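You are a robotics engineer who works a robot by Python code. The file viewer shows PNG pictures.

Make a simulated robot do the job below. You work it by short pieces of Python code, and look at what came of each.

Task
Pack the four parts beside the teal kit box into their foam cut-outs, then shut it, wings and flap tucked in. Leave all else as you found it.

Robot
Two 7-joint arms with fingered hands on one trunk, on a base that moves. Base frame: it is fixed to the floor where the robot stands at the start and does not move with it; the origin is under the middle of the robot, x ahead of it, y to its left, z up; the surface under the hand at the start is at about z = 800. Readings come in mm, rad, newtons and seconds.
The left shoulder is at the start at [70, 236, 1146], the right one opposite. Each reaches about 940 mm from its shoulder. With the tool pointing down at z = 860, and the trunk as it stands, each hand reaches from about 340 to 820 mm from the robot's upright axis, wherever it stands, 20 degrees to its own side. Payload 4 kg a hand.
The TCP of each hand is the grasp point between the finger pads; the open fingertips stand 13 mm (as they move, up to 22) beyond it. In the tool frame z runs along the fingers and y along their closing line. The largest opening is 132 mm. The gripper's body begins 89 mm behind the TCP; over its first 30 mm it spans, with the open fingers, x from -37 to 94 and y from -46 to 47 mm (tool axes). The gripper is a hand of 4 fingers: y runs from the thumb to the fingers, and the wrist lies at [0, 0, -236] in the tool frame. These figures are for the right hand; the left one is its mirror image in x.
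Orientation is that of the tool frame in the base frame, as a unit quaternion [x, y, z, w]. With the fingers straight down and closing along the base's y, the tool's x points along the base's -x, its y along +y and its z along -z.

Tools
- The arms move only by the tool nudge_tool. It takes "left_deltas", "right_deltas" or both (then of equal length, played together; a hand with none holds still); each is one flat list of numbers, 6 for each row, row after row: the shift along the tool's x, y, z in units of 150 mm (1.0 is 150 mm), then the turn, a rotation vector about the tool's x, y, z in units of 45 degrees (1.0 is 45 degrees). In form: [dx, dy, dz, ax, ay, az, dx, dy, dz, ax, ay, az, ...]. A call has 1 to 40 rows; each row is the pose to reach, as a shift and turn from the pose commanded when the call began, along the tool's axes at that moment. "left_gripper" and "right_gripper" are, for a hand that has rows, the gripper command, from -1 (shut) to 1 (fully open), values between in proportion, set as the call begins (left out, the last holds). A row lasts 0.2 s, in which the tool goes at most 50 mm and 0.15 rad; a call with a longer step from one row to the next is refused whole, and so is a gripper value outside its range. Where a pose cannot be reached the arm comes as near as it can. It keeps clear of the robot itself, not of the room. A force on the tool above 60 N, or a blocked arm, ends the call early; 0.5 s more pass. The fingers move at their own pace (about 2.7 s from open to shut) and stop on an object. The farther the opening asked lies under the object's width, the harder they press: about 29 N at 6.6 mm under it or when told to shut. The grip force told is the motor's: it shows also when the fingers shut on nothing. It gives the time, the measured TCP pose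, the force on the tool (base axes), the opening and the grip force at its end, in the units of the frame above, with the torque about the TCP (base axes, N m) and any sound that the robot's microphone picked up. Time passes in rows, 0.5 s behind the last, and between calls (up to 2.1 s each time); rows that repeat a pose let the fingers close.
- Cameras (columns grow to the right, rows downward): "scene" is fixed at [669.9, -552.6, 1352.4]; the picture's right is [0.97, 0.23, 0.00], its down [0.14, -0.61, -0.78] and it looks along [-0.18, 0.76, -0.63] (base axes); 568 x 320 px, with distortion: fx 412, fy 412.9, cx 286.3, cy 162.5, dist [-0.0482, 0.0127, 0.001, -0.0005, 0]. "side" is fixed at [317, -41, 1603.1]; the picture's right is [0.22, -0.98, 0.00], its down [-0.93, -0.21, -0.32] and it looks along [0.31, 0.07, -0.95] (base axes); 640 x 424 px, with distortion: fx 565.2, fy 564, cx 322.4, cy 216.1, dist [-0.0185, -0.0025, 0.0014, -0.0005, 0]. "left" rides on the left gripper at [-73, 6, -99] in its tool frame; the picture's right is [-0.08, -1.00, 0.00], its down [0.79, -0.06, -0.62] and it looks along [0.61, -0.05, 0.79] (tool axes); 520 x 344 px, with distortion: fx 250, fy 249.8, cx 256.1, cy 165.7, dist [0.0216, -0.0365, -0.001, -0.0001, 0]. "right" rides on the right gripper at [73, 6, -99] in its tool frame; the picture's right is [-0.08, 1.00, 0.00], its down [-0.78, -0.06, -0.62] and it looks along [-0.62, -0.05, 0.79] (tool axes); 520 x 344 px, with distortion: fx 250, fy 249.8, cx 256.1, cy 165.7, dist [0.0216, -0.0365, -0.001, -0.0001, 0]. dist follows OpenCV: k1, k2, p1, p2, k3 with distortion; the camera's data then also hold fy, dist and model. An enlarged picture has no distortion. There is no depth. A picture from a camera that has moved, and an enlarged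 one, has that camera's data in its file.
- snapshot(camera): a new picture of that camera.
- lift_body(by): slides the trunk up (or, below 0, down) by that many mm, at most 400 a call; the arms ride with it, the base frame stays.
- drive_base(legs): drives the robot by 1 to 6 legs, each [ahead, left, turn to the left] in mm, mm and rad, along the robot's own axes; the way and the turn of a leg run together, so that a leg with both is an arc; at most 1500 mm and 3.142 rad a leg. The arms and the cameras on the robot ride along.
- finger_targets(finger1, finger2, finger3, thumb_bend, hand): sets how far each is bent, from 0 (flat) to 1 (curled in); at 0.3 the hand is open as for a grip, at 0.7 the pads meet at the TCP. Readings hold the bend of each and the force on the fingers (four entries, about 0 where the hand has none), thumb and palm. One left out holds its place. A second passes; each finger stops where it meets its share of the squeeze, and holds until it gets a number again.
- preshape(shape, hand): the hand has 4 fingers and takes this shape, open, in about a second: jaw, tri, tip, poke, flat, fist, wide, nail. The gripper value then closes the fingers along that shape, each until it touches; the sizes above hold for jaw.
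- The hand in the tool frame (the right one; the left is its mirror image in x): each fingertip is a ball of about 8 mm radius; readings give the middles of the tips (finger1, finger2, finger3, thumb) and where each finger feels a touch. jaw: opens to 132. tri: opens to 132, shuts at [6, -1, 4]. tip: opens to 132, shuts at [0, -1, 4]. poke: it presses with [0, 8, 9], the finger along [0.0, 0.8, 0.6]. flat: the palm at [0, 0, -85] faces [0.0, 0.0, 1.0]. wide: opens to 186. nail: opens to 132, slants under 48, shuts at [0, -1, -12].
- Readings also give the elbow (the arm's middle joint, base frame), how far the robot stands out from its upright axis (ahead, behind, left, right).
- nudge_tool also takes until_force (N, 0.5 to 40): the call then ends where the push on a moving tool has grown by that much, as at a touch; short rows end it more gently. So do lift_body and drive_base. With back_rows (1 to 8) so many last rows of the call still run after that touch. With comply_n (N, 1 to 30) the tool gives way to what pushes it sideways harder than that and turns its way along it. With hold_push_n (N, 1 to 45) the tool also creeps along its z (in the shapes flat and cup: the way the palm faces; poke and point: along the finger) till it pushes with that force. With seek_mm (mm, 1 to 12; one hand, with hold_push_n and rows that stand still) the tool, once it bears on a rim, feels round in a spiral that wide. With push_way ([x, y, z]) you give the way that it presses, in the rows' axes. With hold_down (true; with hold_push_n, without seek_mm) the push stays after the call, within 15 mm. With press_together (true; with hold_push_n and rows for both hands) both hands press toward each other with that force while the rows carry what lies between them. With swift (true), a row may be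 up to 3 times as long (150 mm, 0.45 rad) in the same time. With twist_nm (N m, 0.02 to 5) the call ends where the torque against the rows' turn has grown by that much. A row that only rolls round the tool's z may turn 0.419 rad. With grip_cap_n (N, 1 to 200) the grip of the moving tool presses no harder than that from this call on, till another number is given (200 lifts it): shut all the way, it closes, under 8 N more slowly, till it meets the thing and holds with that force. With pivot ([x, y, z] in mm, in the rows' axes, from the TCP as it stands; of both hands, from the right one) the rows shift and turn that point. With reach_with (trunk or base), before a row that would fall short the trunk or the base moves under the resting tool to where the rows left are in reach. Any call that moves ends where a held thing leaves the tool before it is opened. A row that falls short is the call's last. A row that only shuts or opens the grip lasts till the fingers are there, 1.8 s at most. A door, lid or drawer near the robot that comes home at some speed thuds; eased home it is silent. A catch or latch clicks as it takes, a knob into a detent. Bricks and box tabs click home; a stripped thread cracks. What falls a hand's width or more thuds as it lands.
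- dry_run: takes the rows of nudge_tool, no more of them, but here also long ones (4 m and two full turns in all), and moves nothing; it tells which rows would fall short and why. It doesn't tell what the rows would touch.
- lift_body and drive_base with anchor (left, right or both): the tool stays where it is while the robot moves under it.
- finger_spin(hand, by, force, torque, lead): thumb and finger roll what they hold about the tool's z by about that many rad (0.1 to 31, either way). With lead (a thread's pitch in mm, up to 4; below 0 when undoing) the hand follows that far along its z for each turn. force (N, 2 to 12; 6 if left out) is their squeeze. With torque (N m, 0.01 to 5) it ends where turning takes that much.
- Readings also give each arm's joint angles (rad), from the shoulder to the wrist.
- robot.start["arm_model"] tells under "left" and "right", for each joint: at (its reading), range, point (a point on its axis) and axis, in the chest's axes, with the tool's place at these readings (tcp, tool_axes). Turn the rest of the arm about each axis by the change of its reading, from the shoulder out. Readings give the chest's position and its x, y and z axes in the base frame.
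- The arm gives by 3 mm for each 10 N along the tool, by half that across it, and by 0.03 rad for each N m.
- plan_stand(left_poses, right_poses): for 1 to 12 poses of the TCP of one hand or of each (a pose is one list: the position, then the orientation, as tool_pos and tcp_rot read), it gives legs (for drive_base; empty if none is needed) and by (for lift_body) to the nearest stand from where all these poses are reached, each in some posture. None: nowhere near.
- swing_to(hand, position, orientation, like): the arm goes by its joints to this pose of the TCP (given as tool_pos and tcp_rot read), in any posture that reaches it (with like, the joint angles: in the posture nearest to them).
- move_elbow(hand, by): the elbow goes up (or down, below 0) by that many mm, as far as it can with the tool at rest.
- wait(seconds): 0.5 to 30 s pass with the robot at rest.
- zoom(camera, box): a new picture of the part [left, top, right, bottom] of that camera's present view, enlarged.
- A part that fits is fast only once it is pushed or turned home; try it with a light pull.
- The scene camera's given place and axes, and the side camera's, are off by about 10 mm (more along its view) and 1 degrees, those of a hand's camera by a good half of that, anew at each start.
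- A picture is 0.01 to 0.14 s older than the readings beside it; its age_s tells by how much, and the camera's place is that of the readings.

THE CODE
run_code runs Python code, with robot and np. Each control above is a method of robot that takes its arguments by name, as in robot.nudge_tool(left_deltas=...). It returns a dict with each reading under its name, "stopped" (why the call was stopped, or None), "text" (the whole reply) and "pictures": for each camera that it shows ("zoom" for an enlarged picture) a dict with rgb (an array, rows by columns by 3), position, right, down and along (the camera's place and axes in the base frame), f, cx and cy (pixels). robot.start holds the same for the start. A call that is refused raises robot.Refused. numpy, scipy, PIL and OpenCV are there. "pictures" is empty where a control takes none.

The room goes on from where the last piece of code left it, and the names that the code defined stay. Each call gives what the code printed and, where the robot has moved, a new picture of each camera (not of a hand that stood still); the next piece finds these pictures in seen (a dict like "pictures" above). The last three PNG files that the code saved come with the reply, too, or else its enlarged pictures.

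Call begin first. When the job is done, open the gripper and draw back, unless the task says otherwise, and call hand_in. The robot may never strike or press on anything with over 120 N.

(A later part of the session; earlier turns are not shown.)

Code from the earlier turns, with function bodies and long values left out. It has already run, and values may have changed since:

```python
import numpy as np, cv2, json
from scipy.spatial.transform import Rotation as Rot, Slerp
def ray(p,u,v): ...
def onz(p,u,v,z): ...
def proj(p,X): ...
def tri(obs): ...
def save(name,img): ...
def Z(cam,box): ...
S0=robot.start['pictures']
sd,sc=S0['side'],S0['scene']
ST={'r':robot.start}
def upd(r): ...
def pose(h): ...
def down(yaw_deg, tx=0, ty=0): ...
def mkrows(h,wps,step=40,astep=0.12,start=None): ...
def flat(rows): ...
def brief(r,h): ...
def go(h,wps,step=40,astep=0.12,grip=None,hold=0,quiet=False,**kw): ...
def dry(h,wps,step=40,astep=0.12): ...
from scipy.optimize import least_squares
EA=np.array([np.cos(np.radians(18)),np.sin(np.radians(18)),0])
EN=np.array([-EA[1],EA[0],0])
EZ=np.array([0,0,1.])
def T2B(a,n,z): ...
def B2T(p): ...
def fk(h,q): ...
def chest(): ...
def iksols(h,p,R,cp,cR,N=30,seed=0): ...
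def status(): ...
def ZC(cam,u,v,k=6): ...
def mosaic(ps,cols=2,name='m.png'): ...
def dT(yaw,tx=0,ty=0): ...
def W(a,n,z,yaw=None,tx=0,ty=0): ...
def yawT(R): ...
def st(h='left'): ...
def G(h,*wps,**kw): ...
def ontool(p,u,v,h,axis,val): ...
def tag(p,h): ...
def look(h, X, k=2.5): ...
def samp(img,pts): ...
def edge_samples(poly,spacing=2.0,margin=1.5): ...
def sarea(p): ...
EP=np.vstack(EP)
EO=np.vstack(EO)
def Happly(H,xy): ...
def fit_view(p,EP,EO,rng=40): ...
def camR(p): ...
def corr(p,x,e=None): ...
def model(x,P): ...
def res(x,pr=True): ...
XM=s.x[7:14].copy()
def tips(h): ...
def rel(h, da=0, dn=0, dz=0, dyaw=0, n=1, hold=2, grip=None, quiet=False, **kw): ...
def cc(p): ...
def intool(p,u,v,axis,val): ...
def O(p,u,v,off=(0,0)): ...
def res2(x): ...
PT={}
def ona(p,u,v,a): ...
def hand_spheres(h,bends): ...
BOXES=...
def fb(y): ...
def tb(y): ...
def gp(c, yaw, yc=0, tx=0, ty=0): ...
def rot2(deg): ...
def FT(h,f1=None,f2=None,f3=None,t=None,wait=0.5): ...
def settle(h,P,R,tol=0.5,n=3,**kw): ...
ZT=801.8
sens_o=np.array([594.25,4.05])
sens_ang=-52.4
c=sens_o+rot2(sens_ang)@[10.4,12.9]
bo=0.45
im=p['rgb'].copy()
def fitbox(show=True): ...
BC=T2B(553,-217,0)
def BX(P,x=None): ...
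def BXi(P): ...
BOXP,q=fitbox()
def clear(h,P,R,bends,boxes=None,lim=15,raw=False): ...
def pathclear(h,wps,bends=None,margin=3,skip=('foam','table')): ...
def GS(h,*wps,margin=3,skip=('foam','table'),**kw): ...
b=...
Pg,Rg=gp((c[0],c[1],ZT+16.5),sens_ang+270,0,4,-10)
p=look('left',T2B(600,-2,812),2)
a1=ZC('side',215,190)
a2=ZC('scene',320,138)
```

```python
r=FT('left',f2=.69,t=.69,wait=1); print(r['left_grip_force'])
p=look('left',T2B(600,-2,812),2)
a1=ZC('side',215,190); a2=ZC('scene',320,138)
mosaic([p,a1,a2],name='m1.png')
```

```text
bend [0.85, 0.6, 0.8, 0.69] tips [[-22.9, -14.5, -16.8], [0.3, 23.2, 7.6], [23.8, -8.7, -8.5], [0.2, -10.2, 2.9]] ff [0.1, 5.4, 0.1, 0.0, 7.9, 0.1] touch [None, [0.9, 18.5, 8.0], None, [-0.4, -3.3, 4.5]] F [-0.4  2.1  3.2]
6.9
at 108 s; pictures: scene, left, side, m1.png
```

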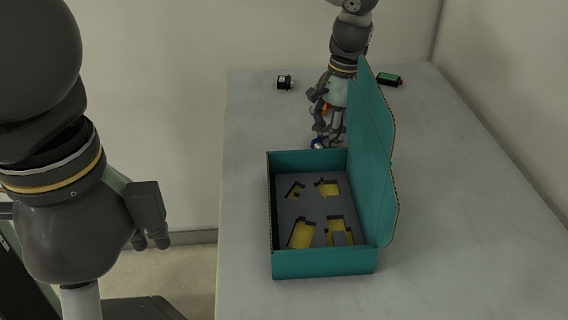

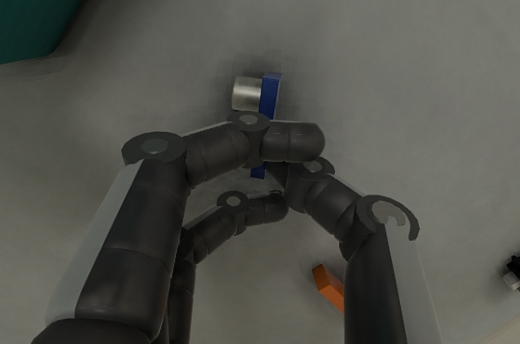

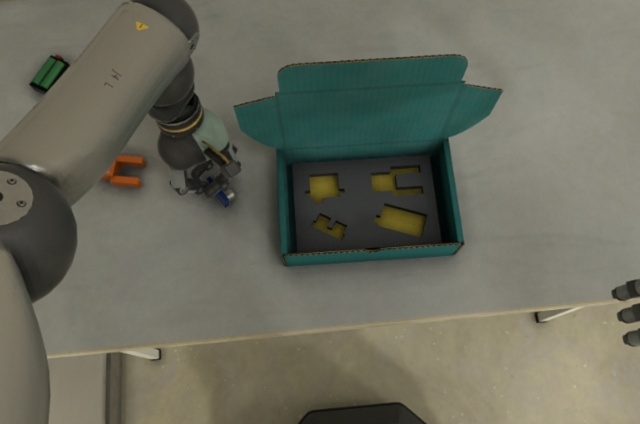

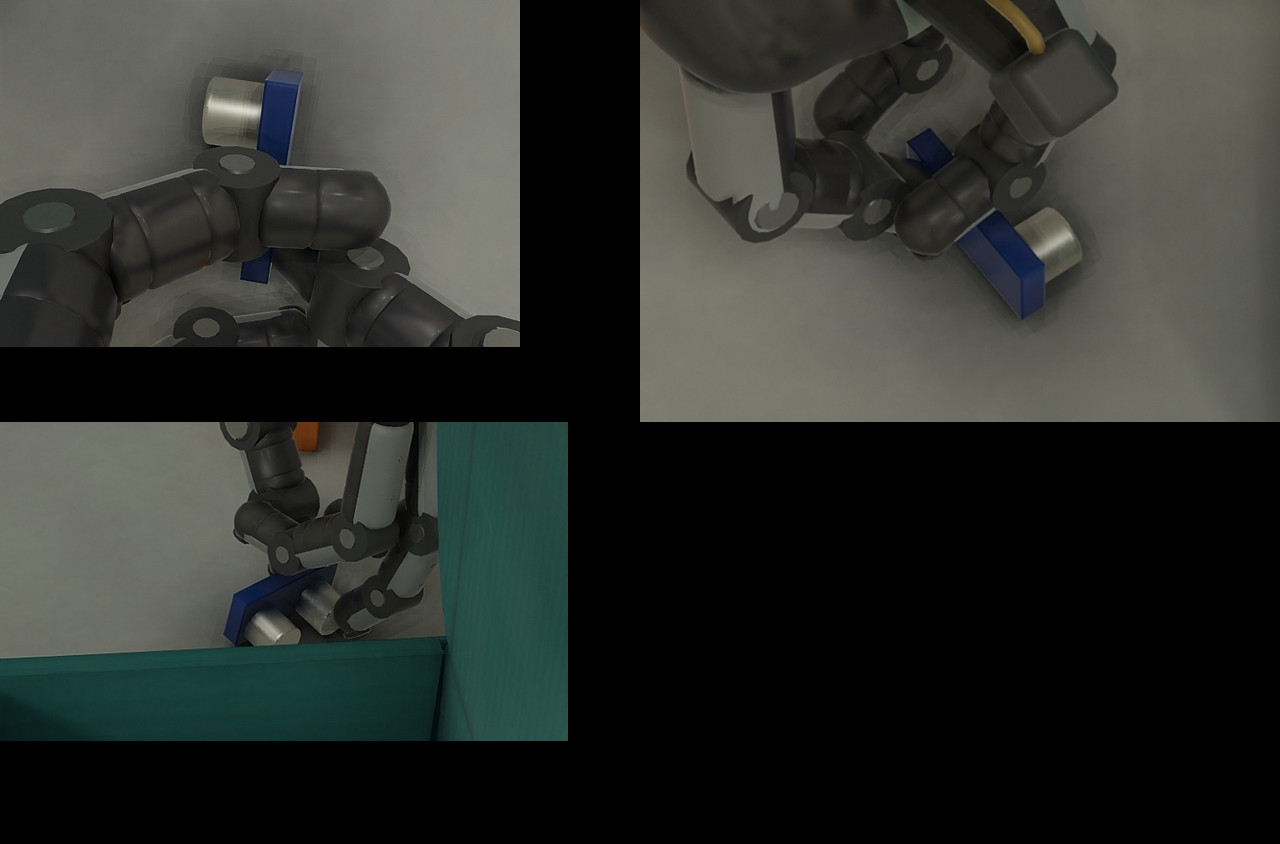

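```python
r=FT('left',t=.57,wait=1.5)
r=FT('left',f2=.56,wait=1)
p=look('left',T2B(600,-2,812),2)
a1=ZC('side',215,190); a2=ZC('scene',320,138)
mosaic([p,a1,a2],name='m1.png')
```

```text
bend [0.85, 0.6, 0.8, 0.56] tips [[-22.9, -14.5, -16.8], [0.3, 23.2, 7.6], [23.8, -8.7, -8.5], [0.6, -33.0, 2.8]] ff [0.0, 0.0, 0.1, 0.0, 0.1, 0.0] touch None F [-0.  -0.7  0. ]
bend [0.85, 0.56, 0.8, 0.56] tips [[-22.9, -14.5, -16.8], [0.6, 31.0, 4.6], [23.8, -8.7, -8.5], [0.6, -33.0, 2.8]] ff [0.0, 0.1, 0.1, 0.0, 0.0, 0.0] touch None F [ 0.2  0.5 -0.5]
at 113 s; pictures: scene, left, side, m1.png
```

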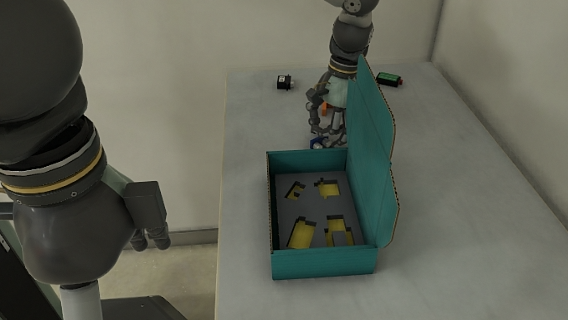

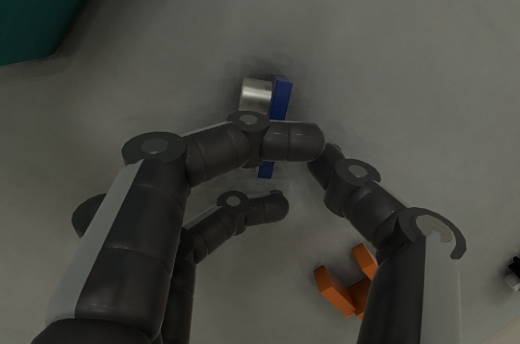

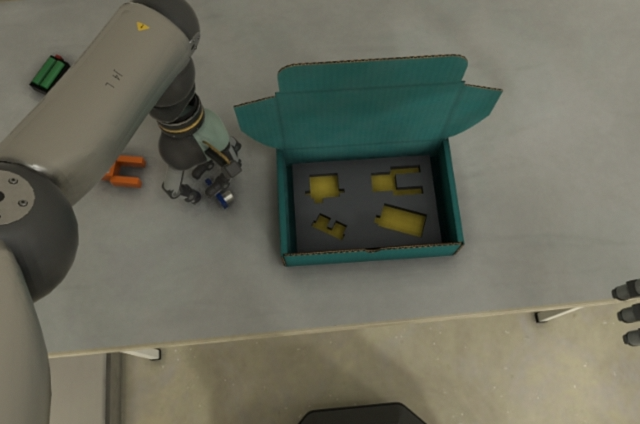

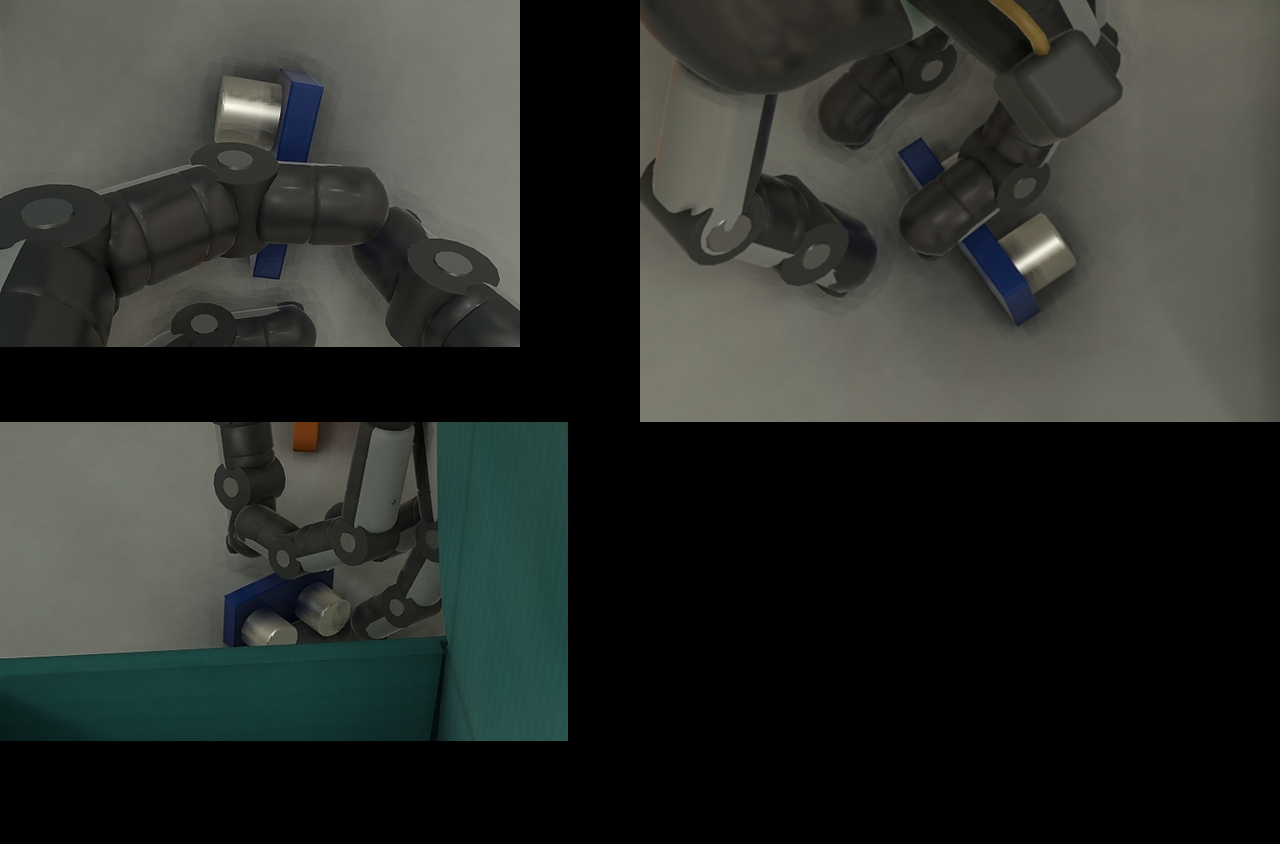

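```python
a1['cam']='side'; a2['cam']='scene'
MOD={'sens':{'nr_can':(6.4,-23.9,22),'nr_back':(0,-23.9,22),'fl_can':(6.4,23.9,22),'fl_back':(0,23.9,22),'nr_back_b':(0,-23.9,0),'nr_can_b':(6.4,-23.9,0),'fl_back_b':(0,23.9,0),'fl_can_b':(6.4,23.9,0)}}
def part2w(x,pts):
    # x: a,n,z,yaw,(tilt x,tilt y) in table frame
    x=np.r_[x,np.zeros(6-len(x))]; R=Rot.from_euler('ZXY',x[3:6],degrees=True)
    Q=R.apply(np.atleast_2d(pts))+x[:3]; return Q[:,:1]*EA+Q[:,1:2]*EN+Q[:,2:]*EZ
def fitpose(name,obs,x0,free=(0,1,3),prior=None):
    x0=np.r_[np.array(x0,float),np.zeros(6-len(x0))]; free=list(free)
    def f(y):
        x=x0.copy(); x[free]=y; out=[]
        for p,k,u,v in obs:
            X=part2w(x,MOD[name][k] if isinstance(k,str) else k)[0]; o,d=ray(cc(p),u,v); e=(X-o)-d*((X-o)@d); out.append(e)
        if prior is not None: out.append(((x-x0)/np.array(prior))[free]*0.3)
        return np.concatenate(out)
    s=least_squares(f,x0[free]); x=x0.copy(); x[free]=s.x
    print('pose',x.round(2),'res',np.linalg.norm(s.fun[:3*len(obs)].reshape(-1,3),axis=1).round(2)); return x
oh=[(p,'nr_can',292,82),(p,'nr_back',323,85),(p,'fl_can',253,276),(p,'fl_back',279,279)]
os_=[(a1,'fl_back',899-640,151),(a1,'fl_can',920-640,138),(a1,'nr_back',1002-640,295),(a1,'nr_can',1025-640,282)]
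fitpose('sens',oh,[594,4,ZT,-55]); fitpose('sens',os_,[594,4,ZT,-55]); xs=fitpose('sens',oh+os_,[594,4,ZT,-55])
c=xs[:2]+rot2(xs[3])@[10.4,12.9]
Pg,Rg=gp((c[0],c[1],ZT+15.5),xs[3]+270,0,-1,-10)
print(clear('left',Pg,Rg,[.85,.56,.8,.56],lim=8))
GS('left',(Pg,Rg),step=3,hold=2); settle('left',Pg,Rg,step=3)
for t in (.62,.635): r=FT('left',t=t,wait=0.5)
r=FT('left',f2=.61,wait=0.5)
print(tips('left'))
p=look('left',T2B(600,-2,812),2)
a1=ZC('side',215,190); a2=ZC('scene',320,138)
mosaic([p,a1,a2],name='m1.png')
```

```text
pose [596.22   3.16 801.8  -58.98   0.     0.  ] res [0.34 0.77 0.62 0.64]
pose [596.87   3.85 801.8  -59.36   0.     0.  ] res [0.24 0.36 0.48 0.05]
pose [596.53   3.52 801.8  -59.15   0.     0.  ] res [0.82 1.18 0.35 0.29 0.23 0.21 0.93 0.47]
[('table/f2tip', 7.3), ('table/thtip', 5.2)]
left tcpT [612.345   2.182 822.1  ] yaw 211.4 zT [-0.137 -0.1   -0.986] elbowT [ 398.949  106.217 1254.1  ] q [1.365, 0.304, -1.96, 0.803, -1.166, 0.316, 1.112] F [ 0.537  0.036 -0.8  ] w 20.9 g 0.1 stop None
err [-1.48  0.38  0.47] [-0.02  0.02 -0.08]
bend [0.85, 0.56, 0.8, 0.62] tips [[-22.9, -14.5, -16.8], [0.6, 31.0, 4.6], [23.8, -8.7, -8.5], [-0.6, -22.7, 3.6]] ff [0.1, 0.1, 0.0, 0.0, 0.0, 0.1] touch None F [ 0.1 -0.6 -0.8]
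bend [0.85, 0.56, 0.8, 0.63] tips [[-22.9, -14.5, -16.8], [0.6, 31.0, 4.6], [23.8, -8.7, -8.5], [-0.7, -20.9, 3.7]] ff [0.0, 0.0, 0.0, 0.0, 0.0, 0.0] touch None F [0.9 0.1 0.1]
bend [0.85, 0.61, 0.8, 0.63] tips [[-22.9, -14.5, -16.8], [0.6, 22.2, 4.9], [23.8, -8.7, -8.5], [-0.7, -20.9, 3.7]] ff [0.0, 0.0, 0.0, 0.1, 0.0, 0.0] touch None F [-0.2 -0.2 -0.3]
[[587.655   4.794 842.579]
 [623.356 -17.096 817.753]
 [628.983  22.484 826.376]
 [600.265  19.333 818.42 ]]
at 120 s; pictures: scene, left, side, m1.png
```

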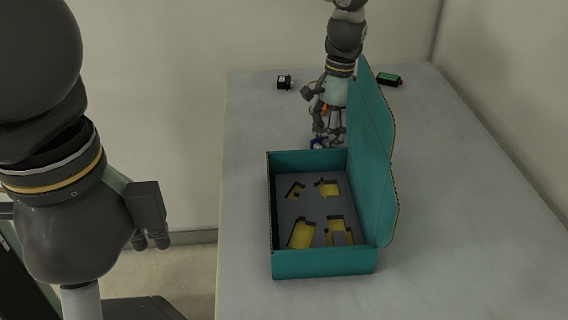

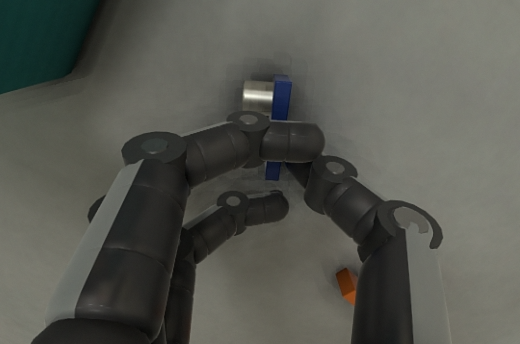

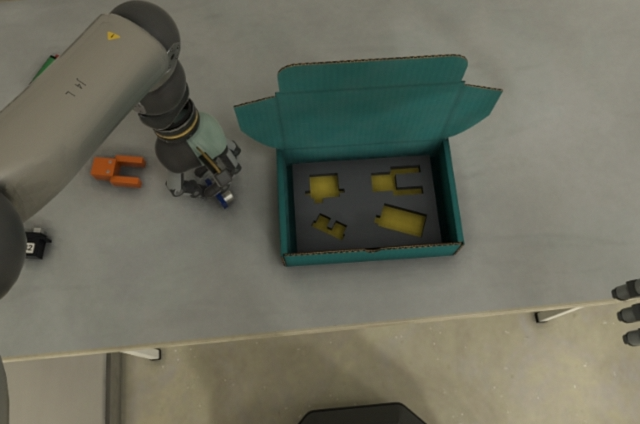

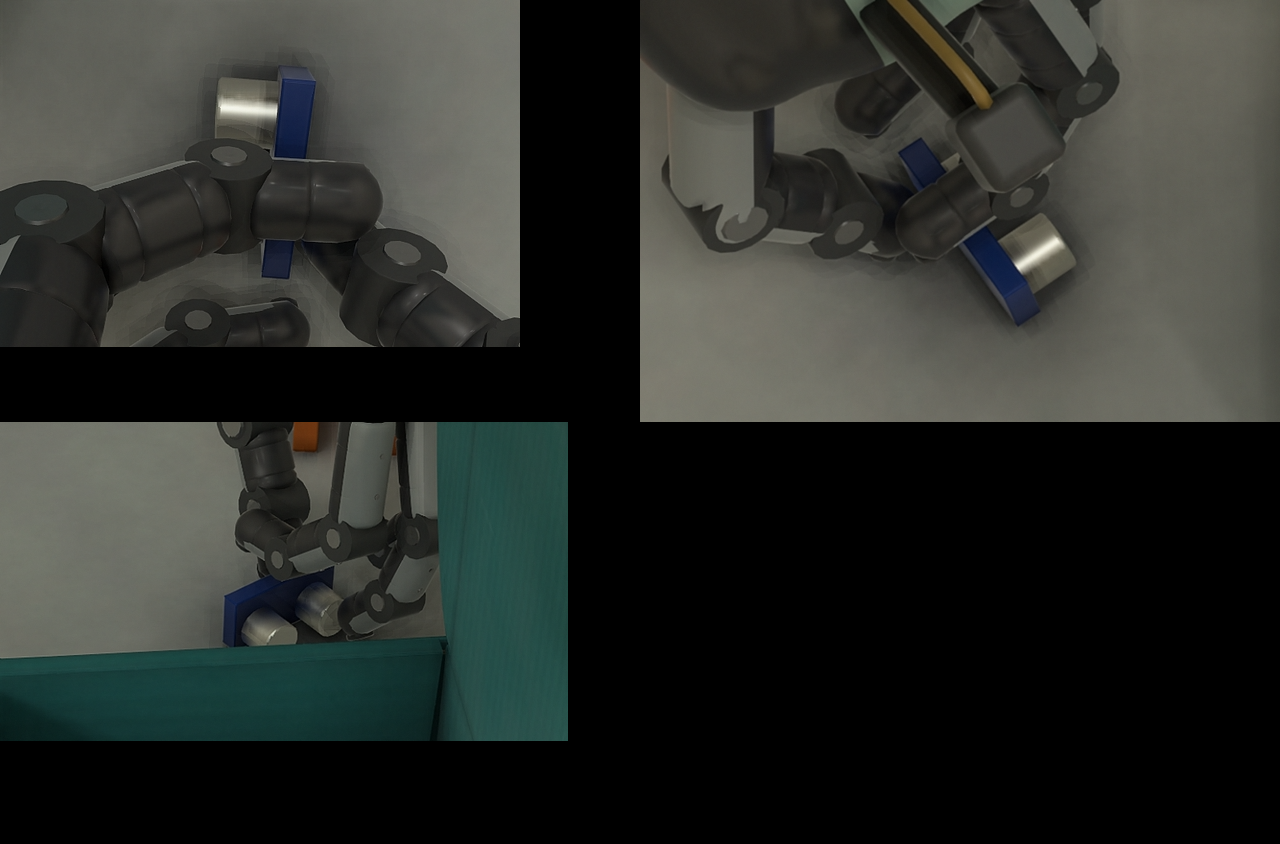

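```python
r=FT('left',t=.648,wait=0.5)
for f in (.63,.65,.67):
    r=FT('left',f2=f,wait=0.5)
    if r['left_finger forces'][1]>3: break
p=look('left',T2B(600,-2,812),2)
a1=ZC('side',215,190); a2=ZC('scene',320,138)
mosaic([p,a1,a2],name='m1.png')
```

```text
bend [0.85, 0.61, 0.8, 0.64] tips [[-22.9, -14.5, -16.8], [0.6, 22.2, 4.9], [23.8, -8.7, -8.5], [-0.2, -19.6, 3.8]] ff [0.0, 0.0, 0.0, 0.0, 0.0, 0.0] touch None F [-0.2 -0.8 -0.3]
bend [0.85, 0.63, 0.8, 0.64] tips [[-22.9, -14.5, -16.8], [-0.8, 19.7, 5.3], [23.8, -8.7, -8.5], [-0.2, -19.6, 3.8]] ff [0.0, 0.0, 0.0, 0.0, 0.1, 0.0] touch None F [-0.4  0.1  0.8]
bend [0.85, 0.64, 0.8, 0.64] tips [[-22.9, -14.5, -16.8], [0.2, 18.5, 4.9], [23.8, -8.7, -8.5], [-0.5, -18.4, 2.1]] ff [0.0, 2.0, 0.1, 0.0, 2.0, 0.0] touch [None, [0.2, 10.7, 5.5], None, [0.3, -10.3, 2.7]] F [ 0.2 -0.5 -0.1]
bend [0.85, 0.65, 0.8, 0.64] tips [[-22.9, -14.5, -16.8], [-0.1, 15.8, 6.6], [23.8, -8.7, -8.5], [0.3, -18.3, 3.8]] ff [0.0, 4.9, 0.0, 0.1, 5.4, 0.1] touch [None, [0.0, 10.3, 6.0], None, [0.2, -11.2, 4.3]] F [-0.8  0.4  1.1]
at 126 s; pictures: scene, side, m1.png
```

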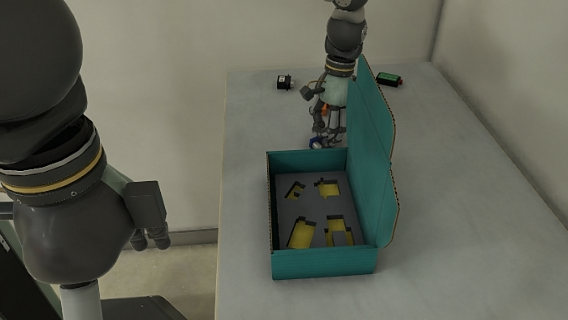

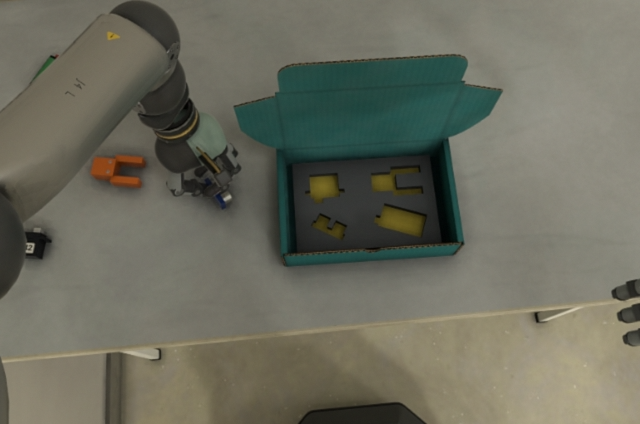

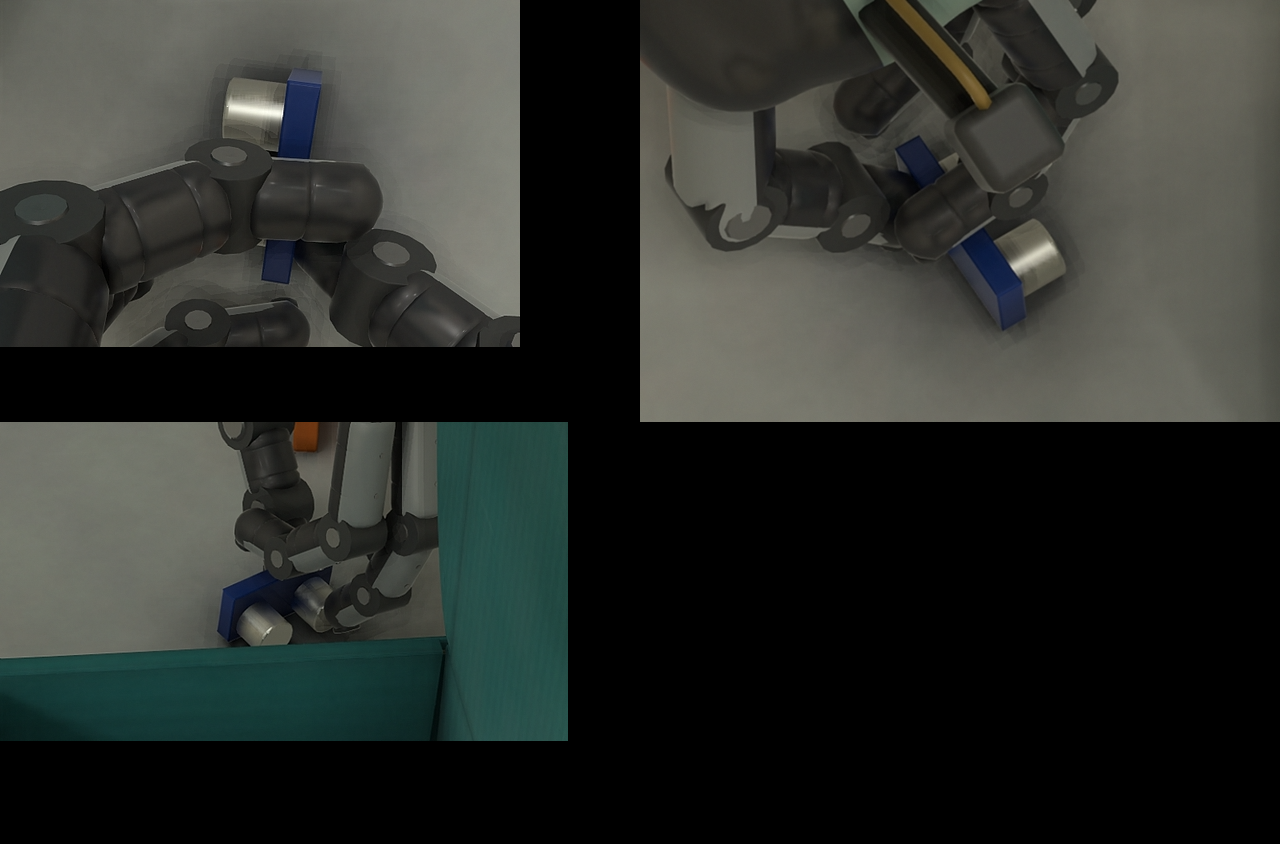

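```python
P,R=pose('left')
GS('left',(P+[0,0,20],R),step=5)
GS('left',(P+T2B(-70,10,60),R),step=15,hold=1)
r=FT('left',f1=.48,wait=2.5)
P,R=pose('left')
p=look('left',P+R.apply([-12,0,6]),3.2)
X=P+R.apply([-12,0,6])
def ZF(cam,X,k=6):
    q=ZC(cam,*proj(cc(dict(S0[cam],cam=cam)),X)[0],k); q['cam']=cam; return q
a1=ZF('side',X); a2=ZF('scene',X)
mosaic([p,a1,a2],name='m1.png')
```

```text
left tcpT [613.395   1.21  842.1  ] yaw 210.9 zT [-0.141 -0.104 -0.985] elbowT [ 398.981  118.613 1266.4  ] q [1.4, 0.333, -1.937, 0.855, -1.197, 0.309, 1.114] F [-0.445  0.25   0.3  ] w 15.8 g 5.0 stop None
left tcpT [541.929  13.285 880.9  ] yaw 211.0 zT [-0.14  -0.106 -0.984] elbowT [ 370.789  204.005 1293.1  ] q [1.452, 0.611, -1.85, 1.389, -1.234, 0.14, 1.326] F [0.219 0.35  0.7  ] w 15.8 g 4.8 stop None
bend [0.75, 0.64, 0.8, 0.65] tips [[-22.9, 2.0, -5.8], [-0.4, 18.7, 5.8], [23.8, -8.7, -8.5], [-0.7, -16.8, 3.4]] ff [0.4, 3.0, 0.1, 0.1, 3.0, 0.0] touch [[-18.6, -2.8, 2.1], [0.6, 11.7, 5.7], None, [-0.4, -9.4, 4.1]] F [ 0.1  1.  -0.4]
at 133 s; pictures: scene, left, side, m1.png
```

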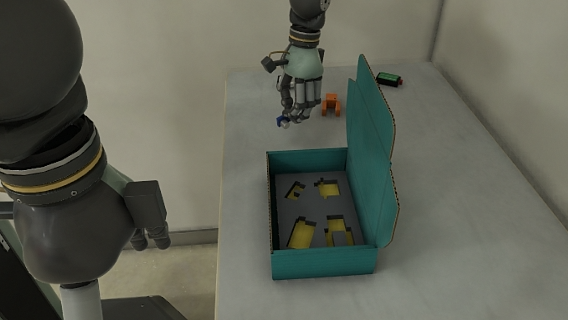

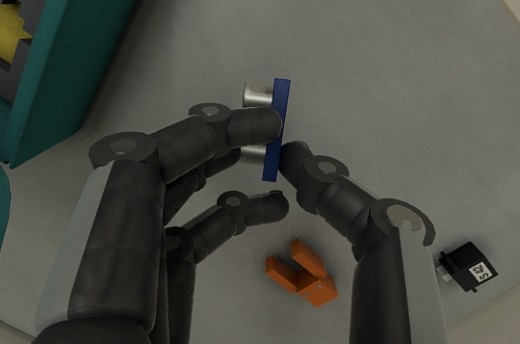

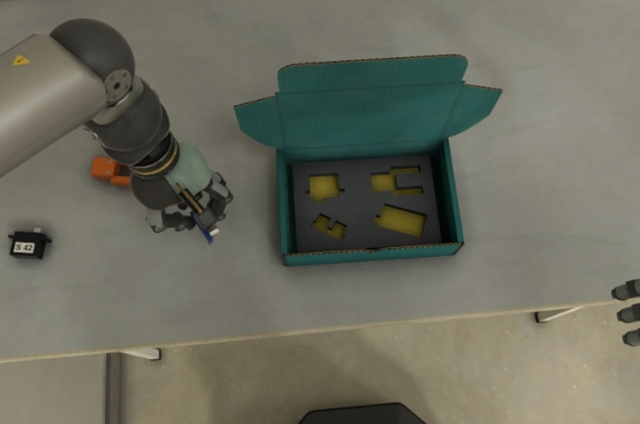

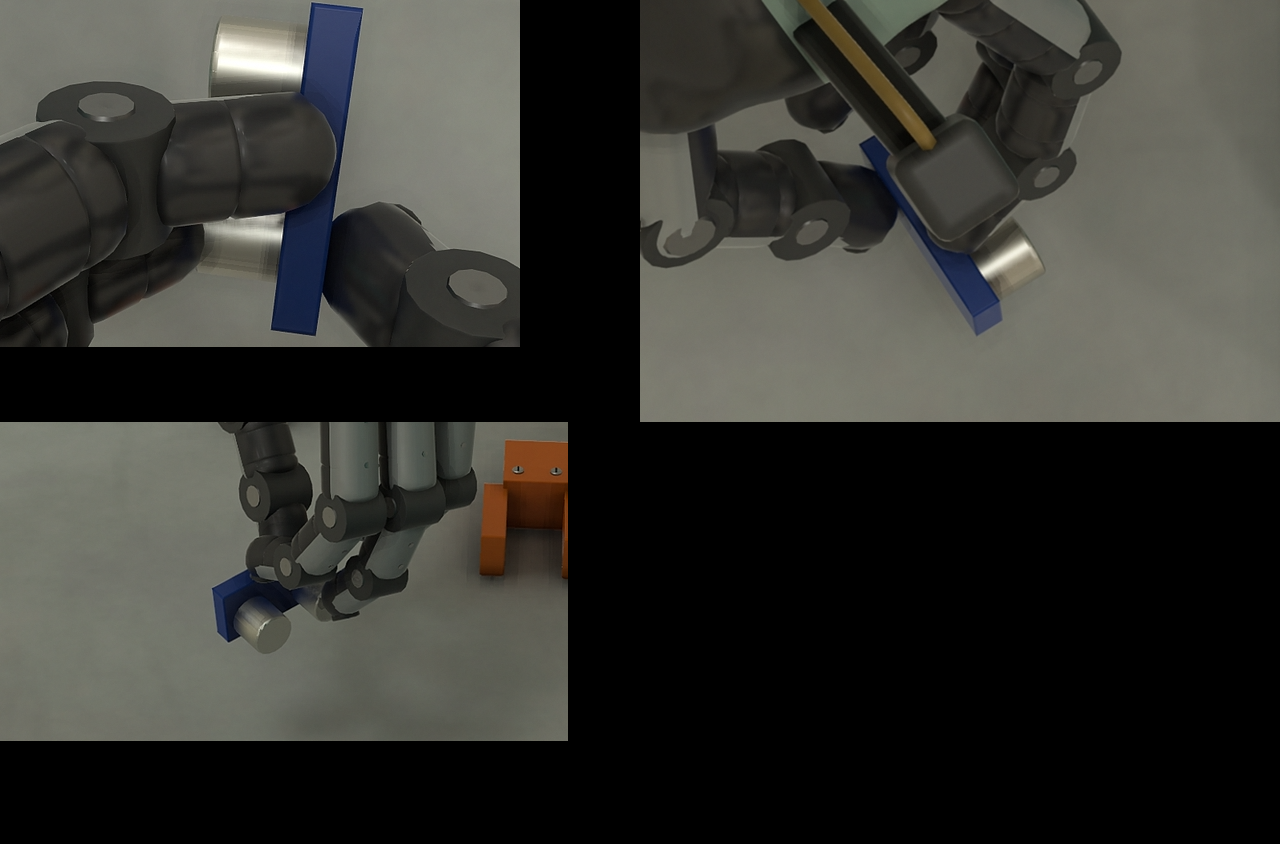

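```python
r=FT('left',f1=.85,wait=1)
oh=[(p,'nr_can',312,3),(p,'nr_back',363,8),(p,'fl_can',271,330),(p,'fl_back',316,335)]
os_=[(a1,'fl_back',859-640,146),(a1,'nr_back',974-640,317),(a1,'nr_can',1000-640,301),(a1,'nr_back_b',977-640,335),(a1,'nr_can_b',1002-640,319)]
oc=[(a2,'nr_back',212,588-422),(a2,'nr_can',224,595-422),(a2,'nr_back_b',217,635-422),(a2,'nr_can_b',229,641-422)]
xs=fitpose('sens',oh+os_+oc,[530,10,860,-60],free=range(6))
```

```text
bend [0.85, 0.67, 0.8, 0.64] tips [[-23.1, -13.5, -16.8], [-0.2, 12.6, 5.2], [23.8, -8.7, -8.5], [0.1, -19.6, 2.8]] ff [0.1, 0.1, 0.0, 0.0, 0.0, 0.1] touch None F [ 0.8 -0.2  0. ]
pose [527.21  18.09 860.61 -60.12   9.43   4.27] res [1.67 1.8  0.98 0.87 0.38 0.69 0.45 0.62 0.38 0.97 1.78 0.6  0.83]
at 135 s; pictures: scene, side
```

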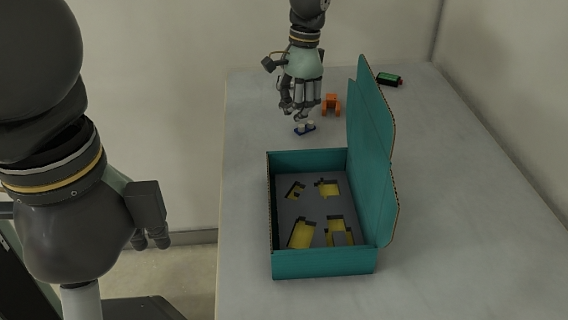

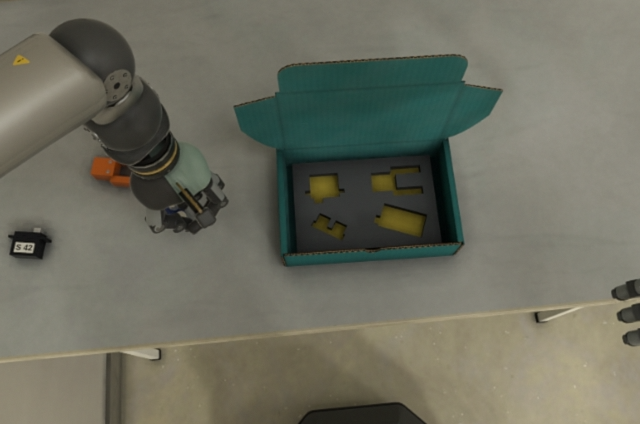

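```python
GS('left',W(500,40,930,180))
r=upd(robot.preshape(shape='tip',hand='left')); r=upd(robot.wait(seconds=2)); print(r['left_bend'])
X=onz(cc(dict(sc,cam='scene')),304,128,810); print(B2T(X))
p=look('left',X,5); a1=ZF('side',X); a2=ZF('scene',X)
mosaic([p,a1,a2],name='m1.png')
```

```text
left tcpT [500.671  40.99  929.   ] yaw 179.8 zT [-0.005 -0.003 -1.   ] elbowT [ 338.454  255.938 1334.3  ] q [1.592, 0.785, -1.909, 1.806, -1.25, -0.058, 1.009] F [-0.692 -0.511 -0.2  ] w 16.3 g 0.2 stop None
[0.01, 0.3, 0.01, 0.3]
[571.489  58.878 810.   ]
at 140 s; pictures: scene, left, side, m1.png
```

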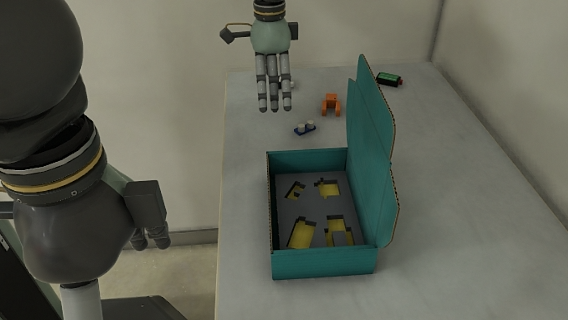

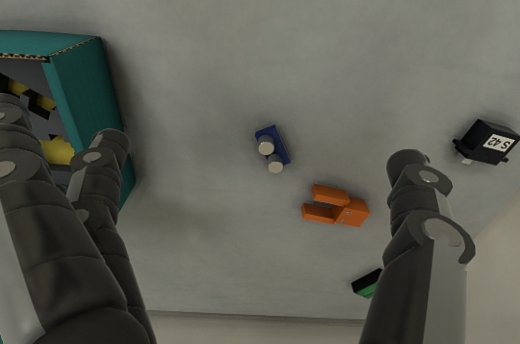

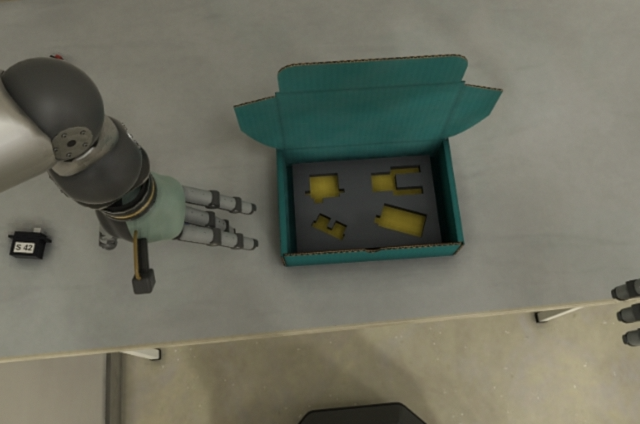

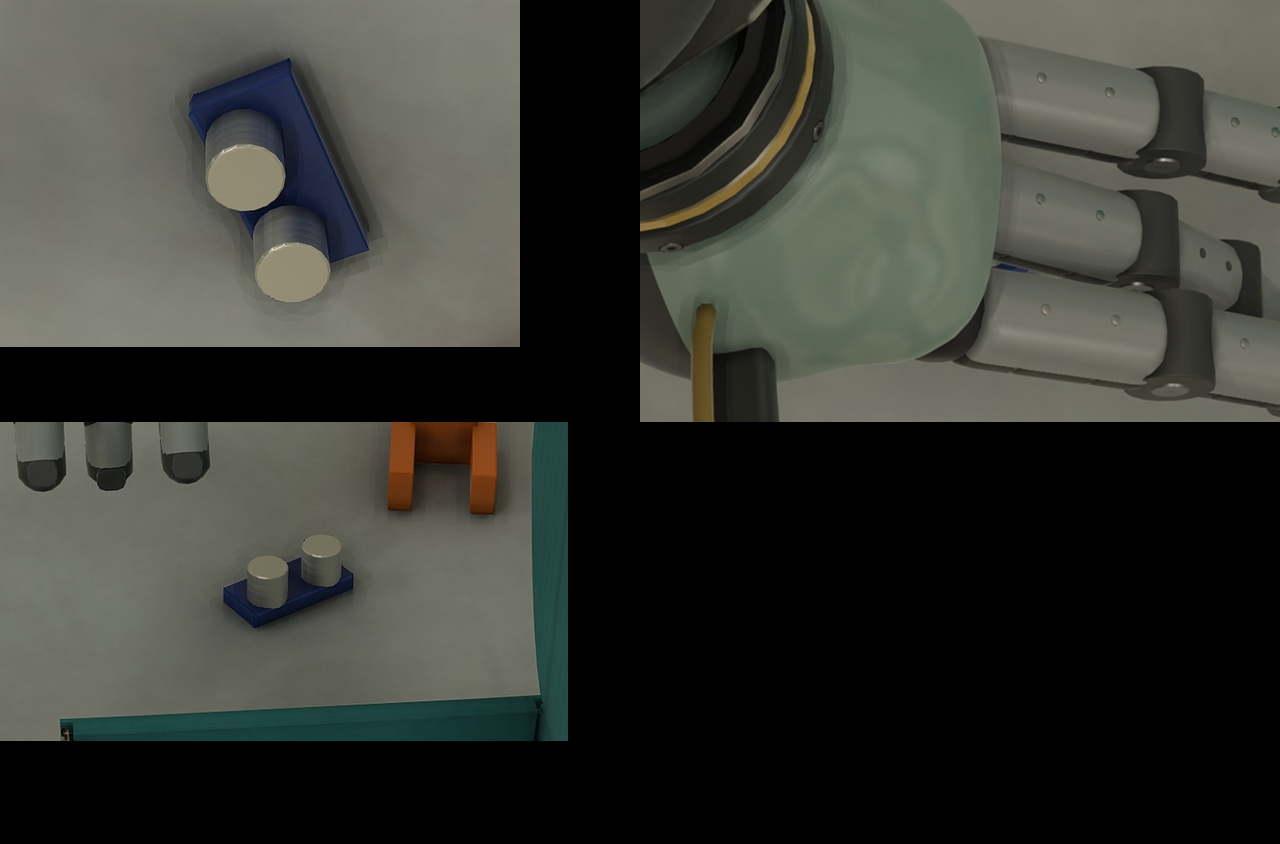

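```python
def T3(*obs):
    X,e=tri([(cc(p),u,v) for p,u,v in obs]); print(B2T(X).round(1),np.round(e,2)); return B2T(X)
c1=T3((p,245,177),(a2,267,567-422)); c2=T3((p,292,272),(a2,321,546-422)); T3((p,190,113),(a2,254,614-422)); T3((p,293,76),(a2,223,589-422))
print(B2T(onz(cc(p),293,76,808.2)),B2T(onz(cc(p),369,250,808.2)))
cm=(c1+c2)/2; ang=np.degrees(np.arctan2(*(c2-c1)[[1,0]])); print(cm,ang,np.linalg.norm(c2-c1))
Pg,Rg=gp((cm[0],cm[1],ZT+15),ang+90,0,0,40)
print(B2T(Pg),B2T(Rg.apply([0,0,1])),clear('left',Pg,Rg,[0,.52,0,.52]))
dry('left',[(Pg+[0,0,60],Rg),(Pg,Rg)])
Pd,Rd=gp((520,60,ZT+13),45,0,0,-40)
print(clear('left',Pd,Rd,[0,.52,0,.52]))
dry('left',[(Pg+[0,0,60],Rg),(Pg,Rg),(Pg+[0,0,30],Rg),(Pd+[0,0,30],Rd),(Pd,Rd)])
```

```text
[564.1  54.4 820.2] [0.48 0.48]
[587.1  66.7 820.3] [0.29 0.29]
[557.8  42.6 806.8] [0.3 0.3]
[548.   62.8 805.7] [0.08 0.08]
[546.517  62.481 808.2  ] [588.356  84.538 808.2  ]
[575.574  60.527 820.24 ] 28.147880986092737 26.037796148657325
[574.21   63.077 820.247] [ 0.303 -0.567 -0.766] [('table/f1tip', 5.4), ('table/f2tip', 6.4), ('table/thtip', 5.2)]
every row is in reach
left fingertips at the last pose, as now bent (base frame): [[438.0, 180.0, 816.0], [478.0, 181.0, 818.0], [464.0, 157.0, 845.0], [581.0, 289.0, 819.0]]
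[('table/f2tip', 4.4), ('table/f3tip', 3.4), ('table/thtip', 3.2)]
every row is in reach
left fingertips at the last pose, as now bent (base frame): [[388.0, 270.0, 843.0], [411.0, 251.0, 816.0], [373.0, 239.0, 814.0], [543.0, 183.0, 817.0]]
at 140 s; pictures: scene, side
```

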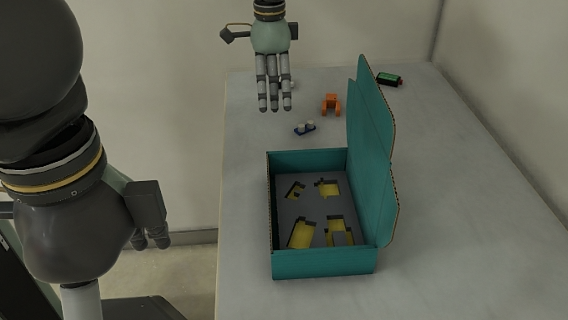

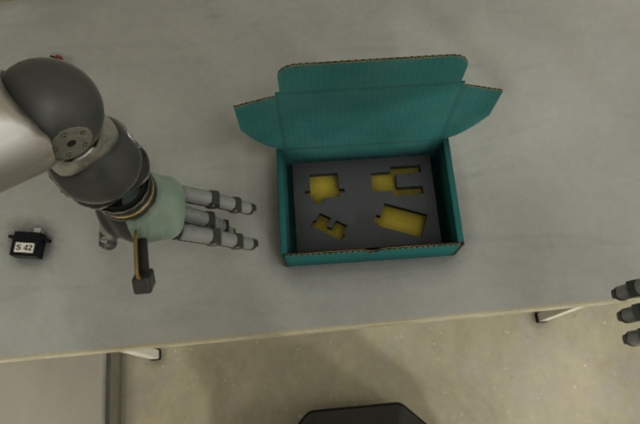

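```python
def elb(h='left'): return B2T(np.array(ST['r'][h+'_elbow']))
def GE(h,P2,R2,n=4,lim=325,**kw):
    p,R=pose(h); w=pathclear(h,[(P2,R2)],margin=kw.pop('margin',3),skip=kw.pop('skip',('foam','table')))
    if w: raise RuntimeError('not clear: %s'%w)
    rv=(R.inv()*R2).as_rotvec(); e0=elb(h)[1]
    for i in range(1,n+1):
        r=go(h,[(p+(P2-p)*i/n,R*Rot.from_rotvec(rv*i/n))],quiet=True,**kw); e=elb(h)[1]
        if r['stopped']: st(h); raise RuntimeError(r['stopped'])
        if i<n and (e+max(0,e-e0)>lim+20 or e>lim): st(h); raise RuntimeError('elbow near wall')
        e0=e
    st(h); return r
r=G('left',W(520,50,900,160),grip=-0.05,hold=6)
GE('left',Pg+[0,0,45],Rg,n=5); settle('left',Pg+[0,0,45],Rg)
print(ST['r']['left_fingertips'])
```

```text
left tcpT [518.985  48.814 901.1  ] yaw 160.1 zT [ 0.009  0.001 -1.   ] elbowT [ 343.056  245.506 1324.5  ] q [1.562, 0.747, -1.96, 1.7, -1.175, -0.066, 0.597] F [0.725 0.29  0.3  ] w 65.2 g 0.0 stop None
left tcpT [572.779  65.192 865.5  ] yaw 118.4 zT [ 0.308 -0.567 -0.764] elbowT [ 260.5  322.8 1282.9] q [1.356, 1.056, -2.026, 1.566, -0.325, 0.271, -0.522] F [ 0.506 -0.059 -0.1  ] w 63.0 g 0.0 stop None
err [ 0.01  0.39 -0.65] [-0.11 -0.11 -0.32]
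[[-23.4, 102.7, -11.8], [-0.1, 39.0, 4.8], [23.4, 100.8, -10.3], [-0.3, -41.5, 2.9]]
at 149 s; pictures: scene, left, side
```

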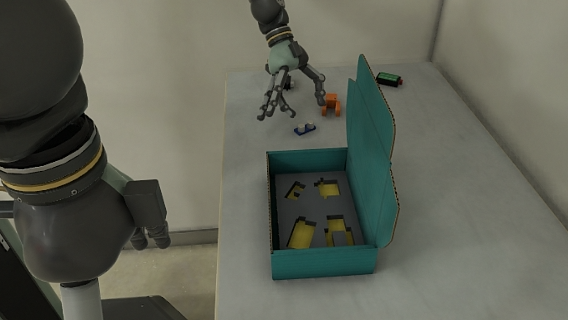

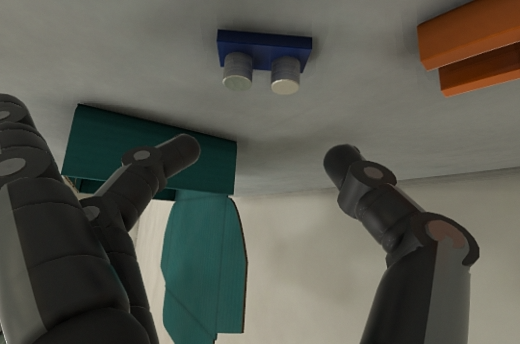

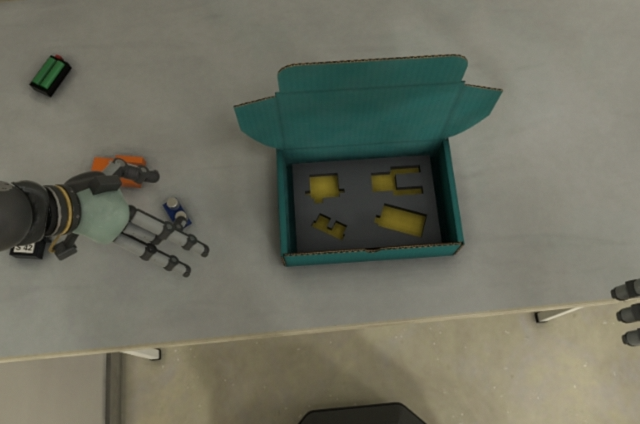

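```python
X=T2B(*cm)
p=look('left',X,3); a1=ZF('side',X)
def overlay(p,pts,col=(255,0,0),r=2):
    im=p['rgb'].copy() if isinstance(p,dict) else p
    for uv in proj(cc(p),pts): cv2.circle(im,(int(round(uv[0]*16)),int(round(uv[1]*16))),r*16,col,-1,cv2.LINE_AA,4)
    return im
ims=[overlay(p,[T2B(*c1),T2B(*c2)]),overlay(a1,[T2B(*c1),T2B(*c2)])]
GE('left',Pg+[0,0,14],Rg,n=2,lim=335,step=8)
r=GS('left',(Pg,Rg),step=3,until_force=3,hold=1); settle('left',Pg,Rg,step=3); print(tips('left'))
p=look('left',X,2); a1=ZF('side',X); a2=ZF('scene',X)
mosaic(ims+[p,a1,a2],name='m1.png')
```

```text
left tcpT [573.533  61.688 834.1  ] yaw 118.3 zT [ 0.304 -0.563 -0.769] elbowT [ 270.803  311.146 1268.1  ] q [1.285, 1.007, -2.023, 1.494, -0.279, 0.276, -0.536] F [-0.285  0.093  0.1  ] w 63.0 g 0.1 stop None
left tcpT [573.959  63.968 821.9  ] yaw 117.9 zT [ 0.303 -0.565 -0.767] elbowT [ 272.546  306.479 1260.2  ] q [1.253, 0.988, -2.021, 1.452, -0.251, 0.293, -0.552] F [ 0.193 -0.378  0.2  ] w 63.0 g 0.0 stop None
err [-0.24 -1.01  0.65] [ 0.23  0.03 -0.33]
[[471.24   36.735 814.72 ]
 [540.886  41.226 817.052]
 [490.078   4.948 843.545]
 [611.442  79.999 818.584]]
at 155 s; pictures: scene, left, side, m1.png
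```

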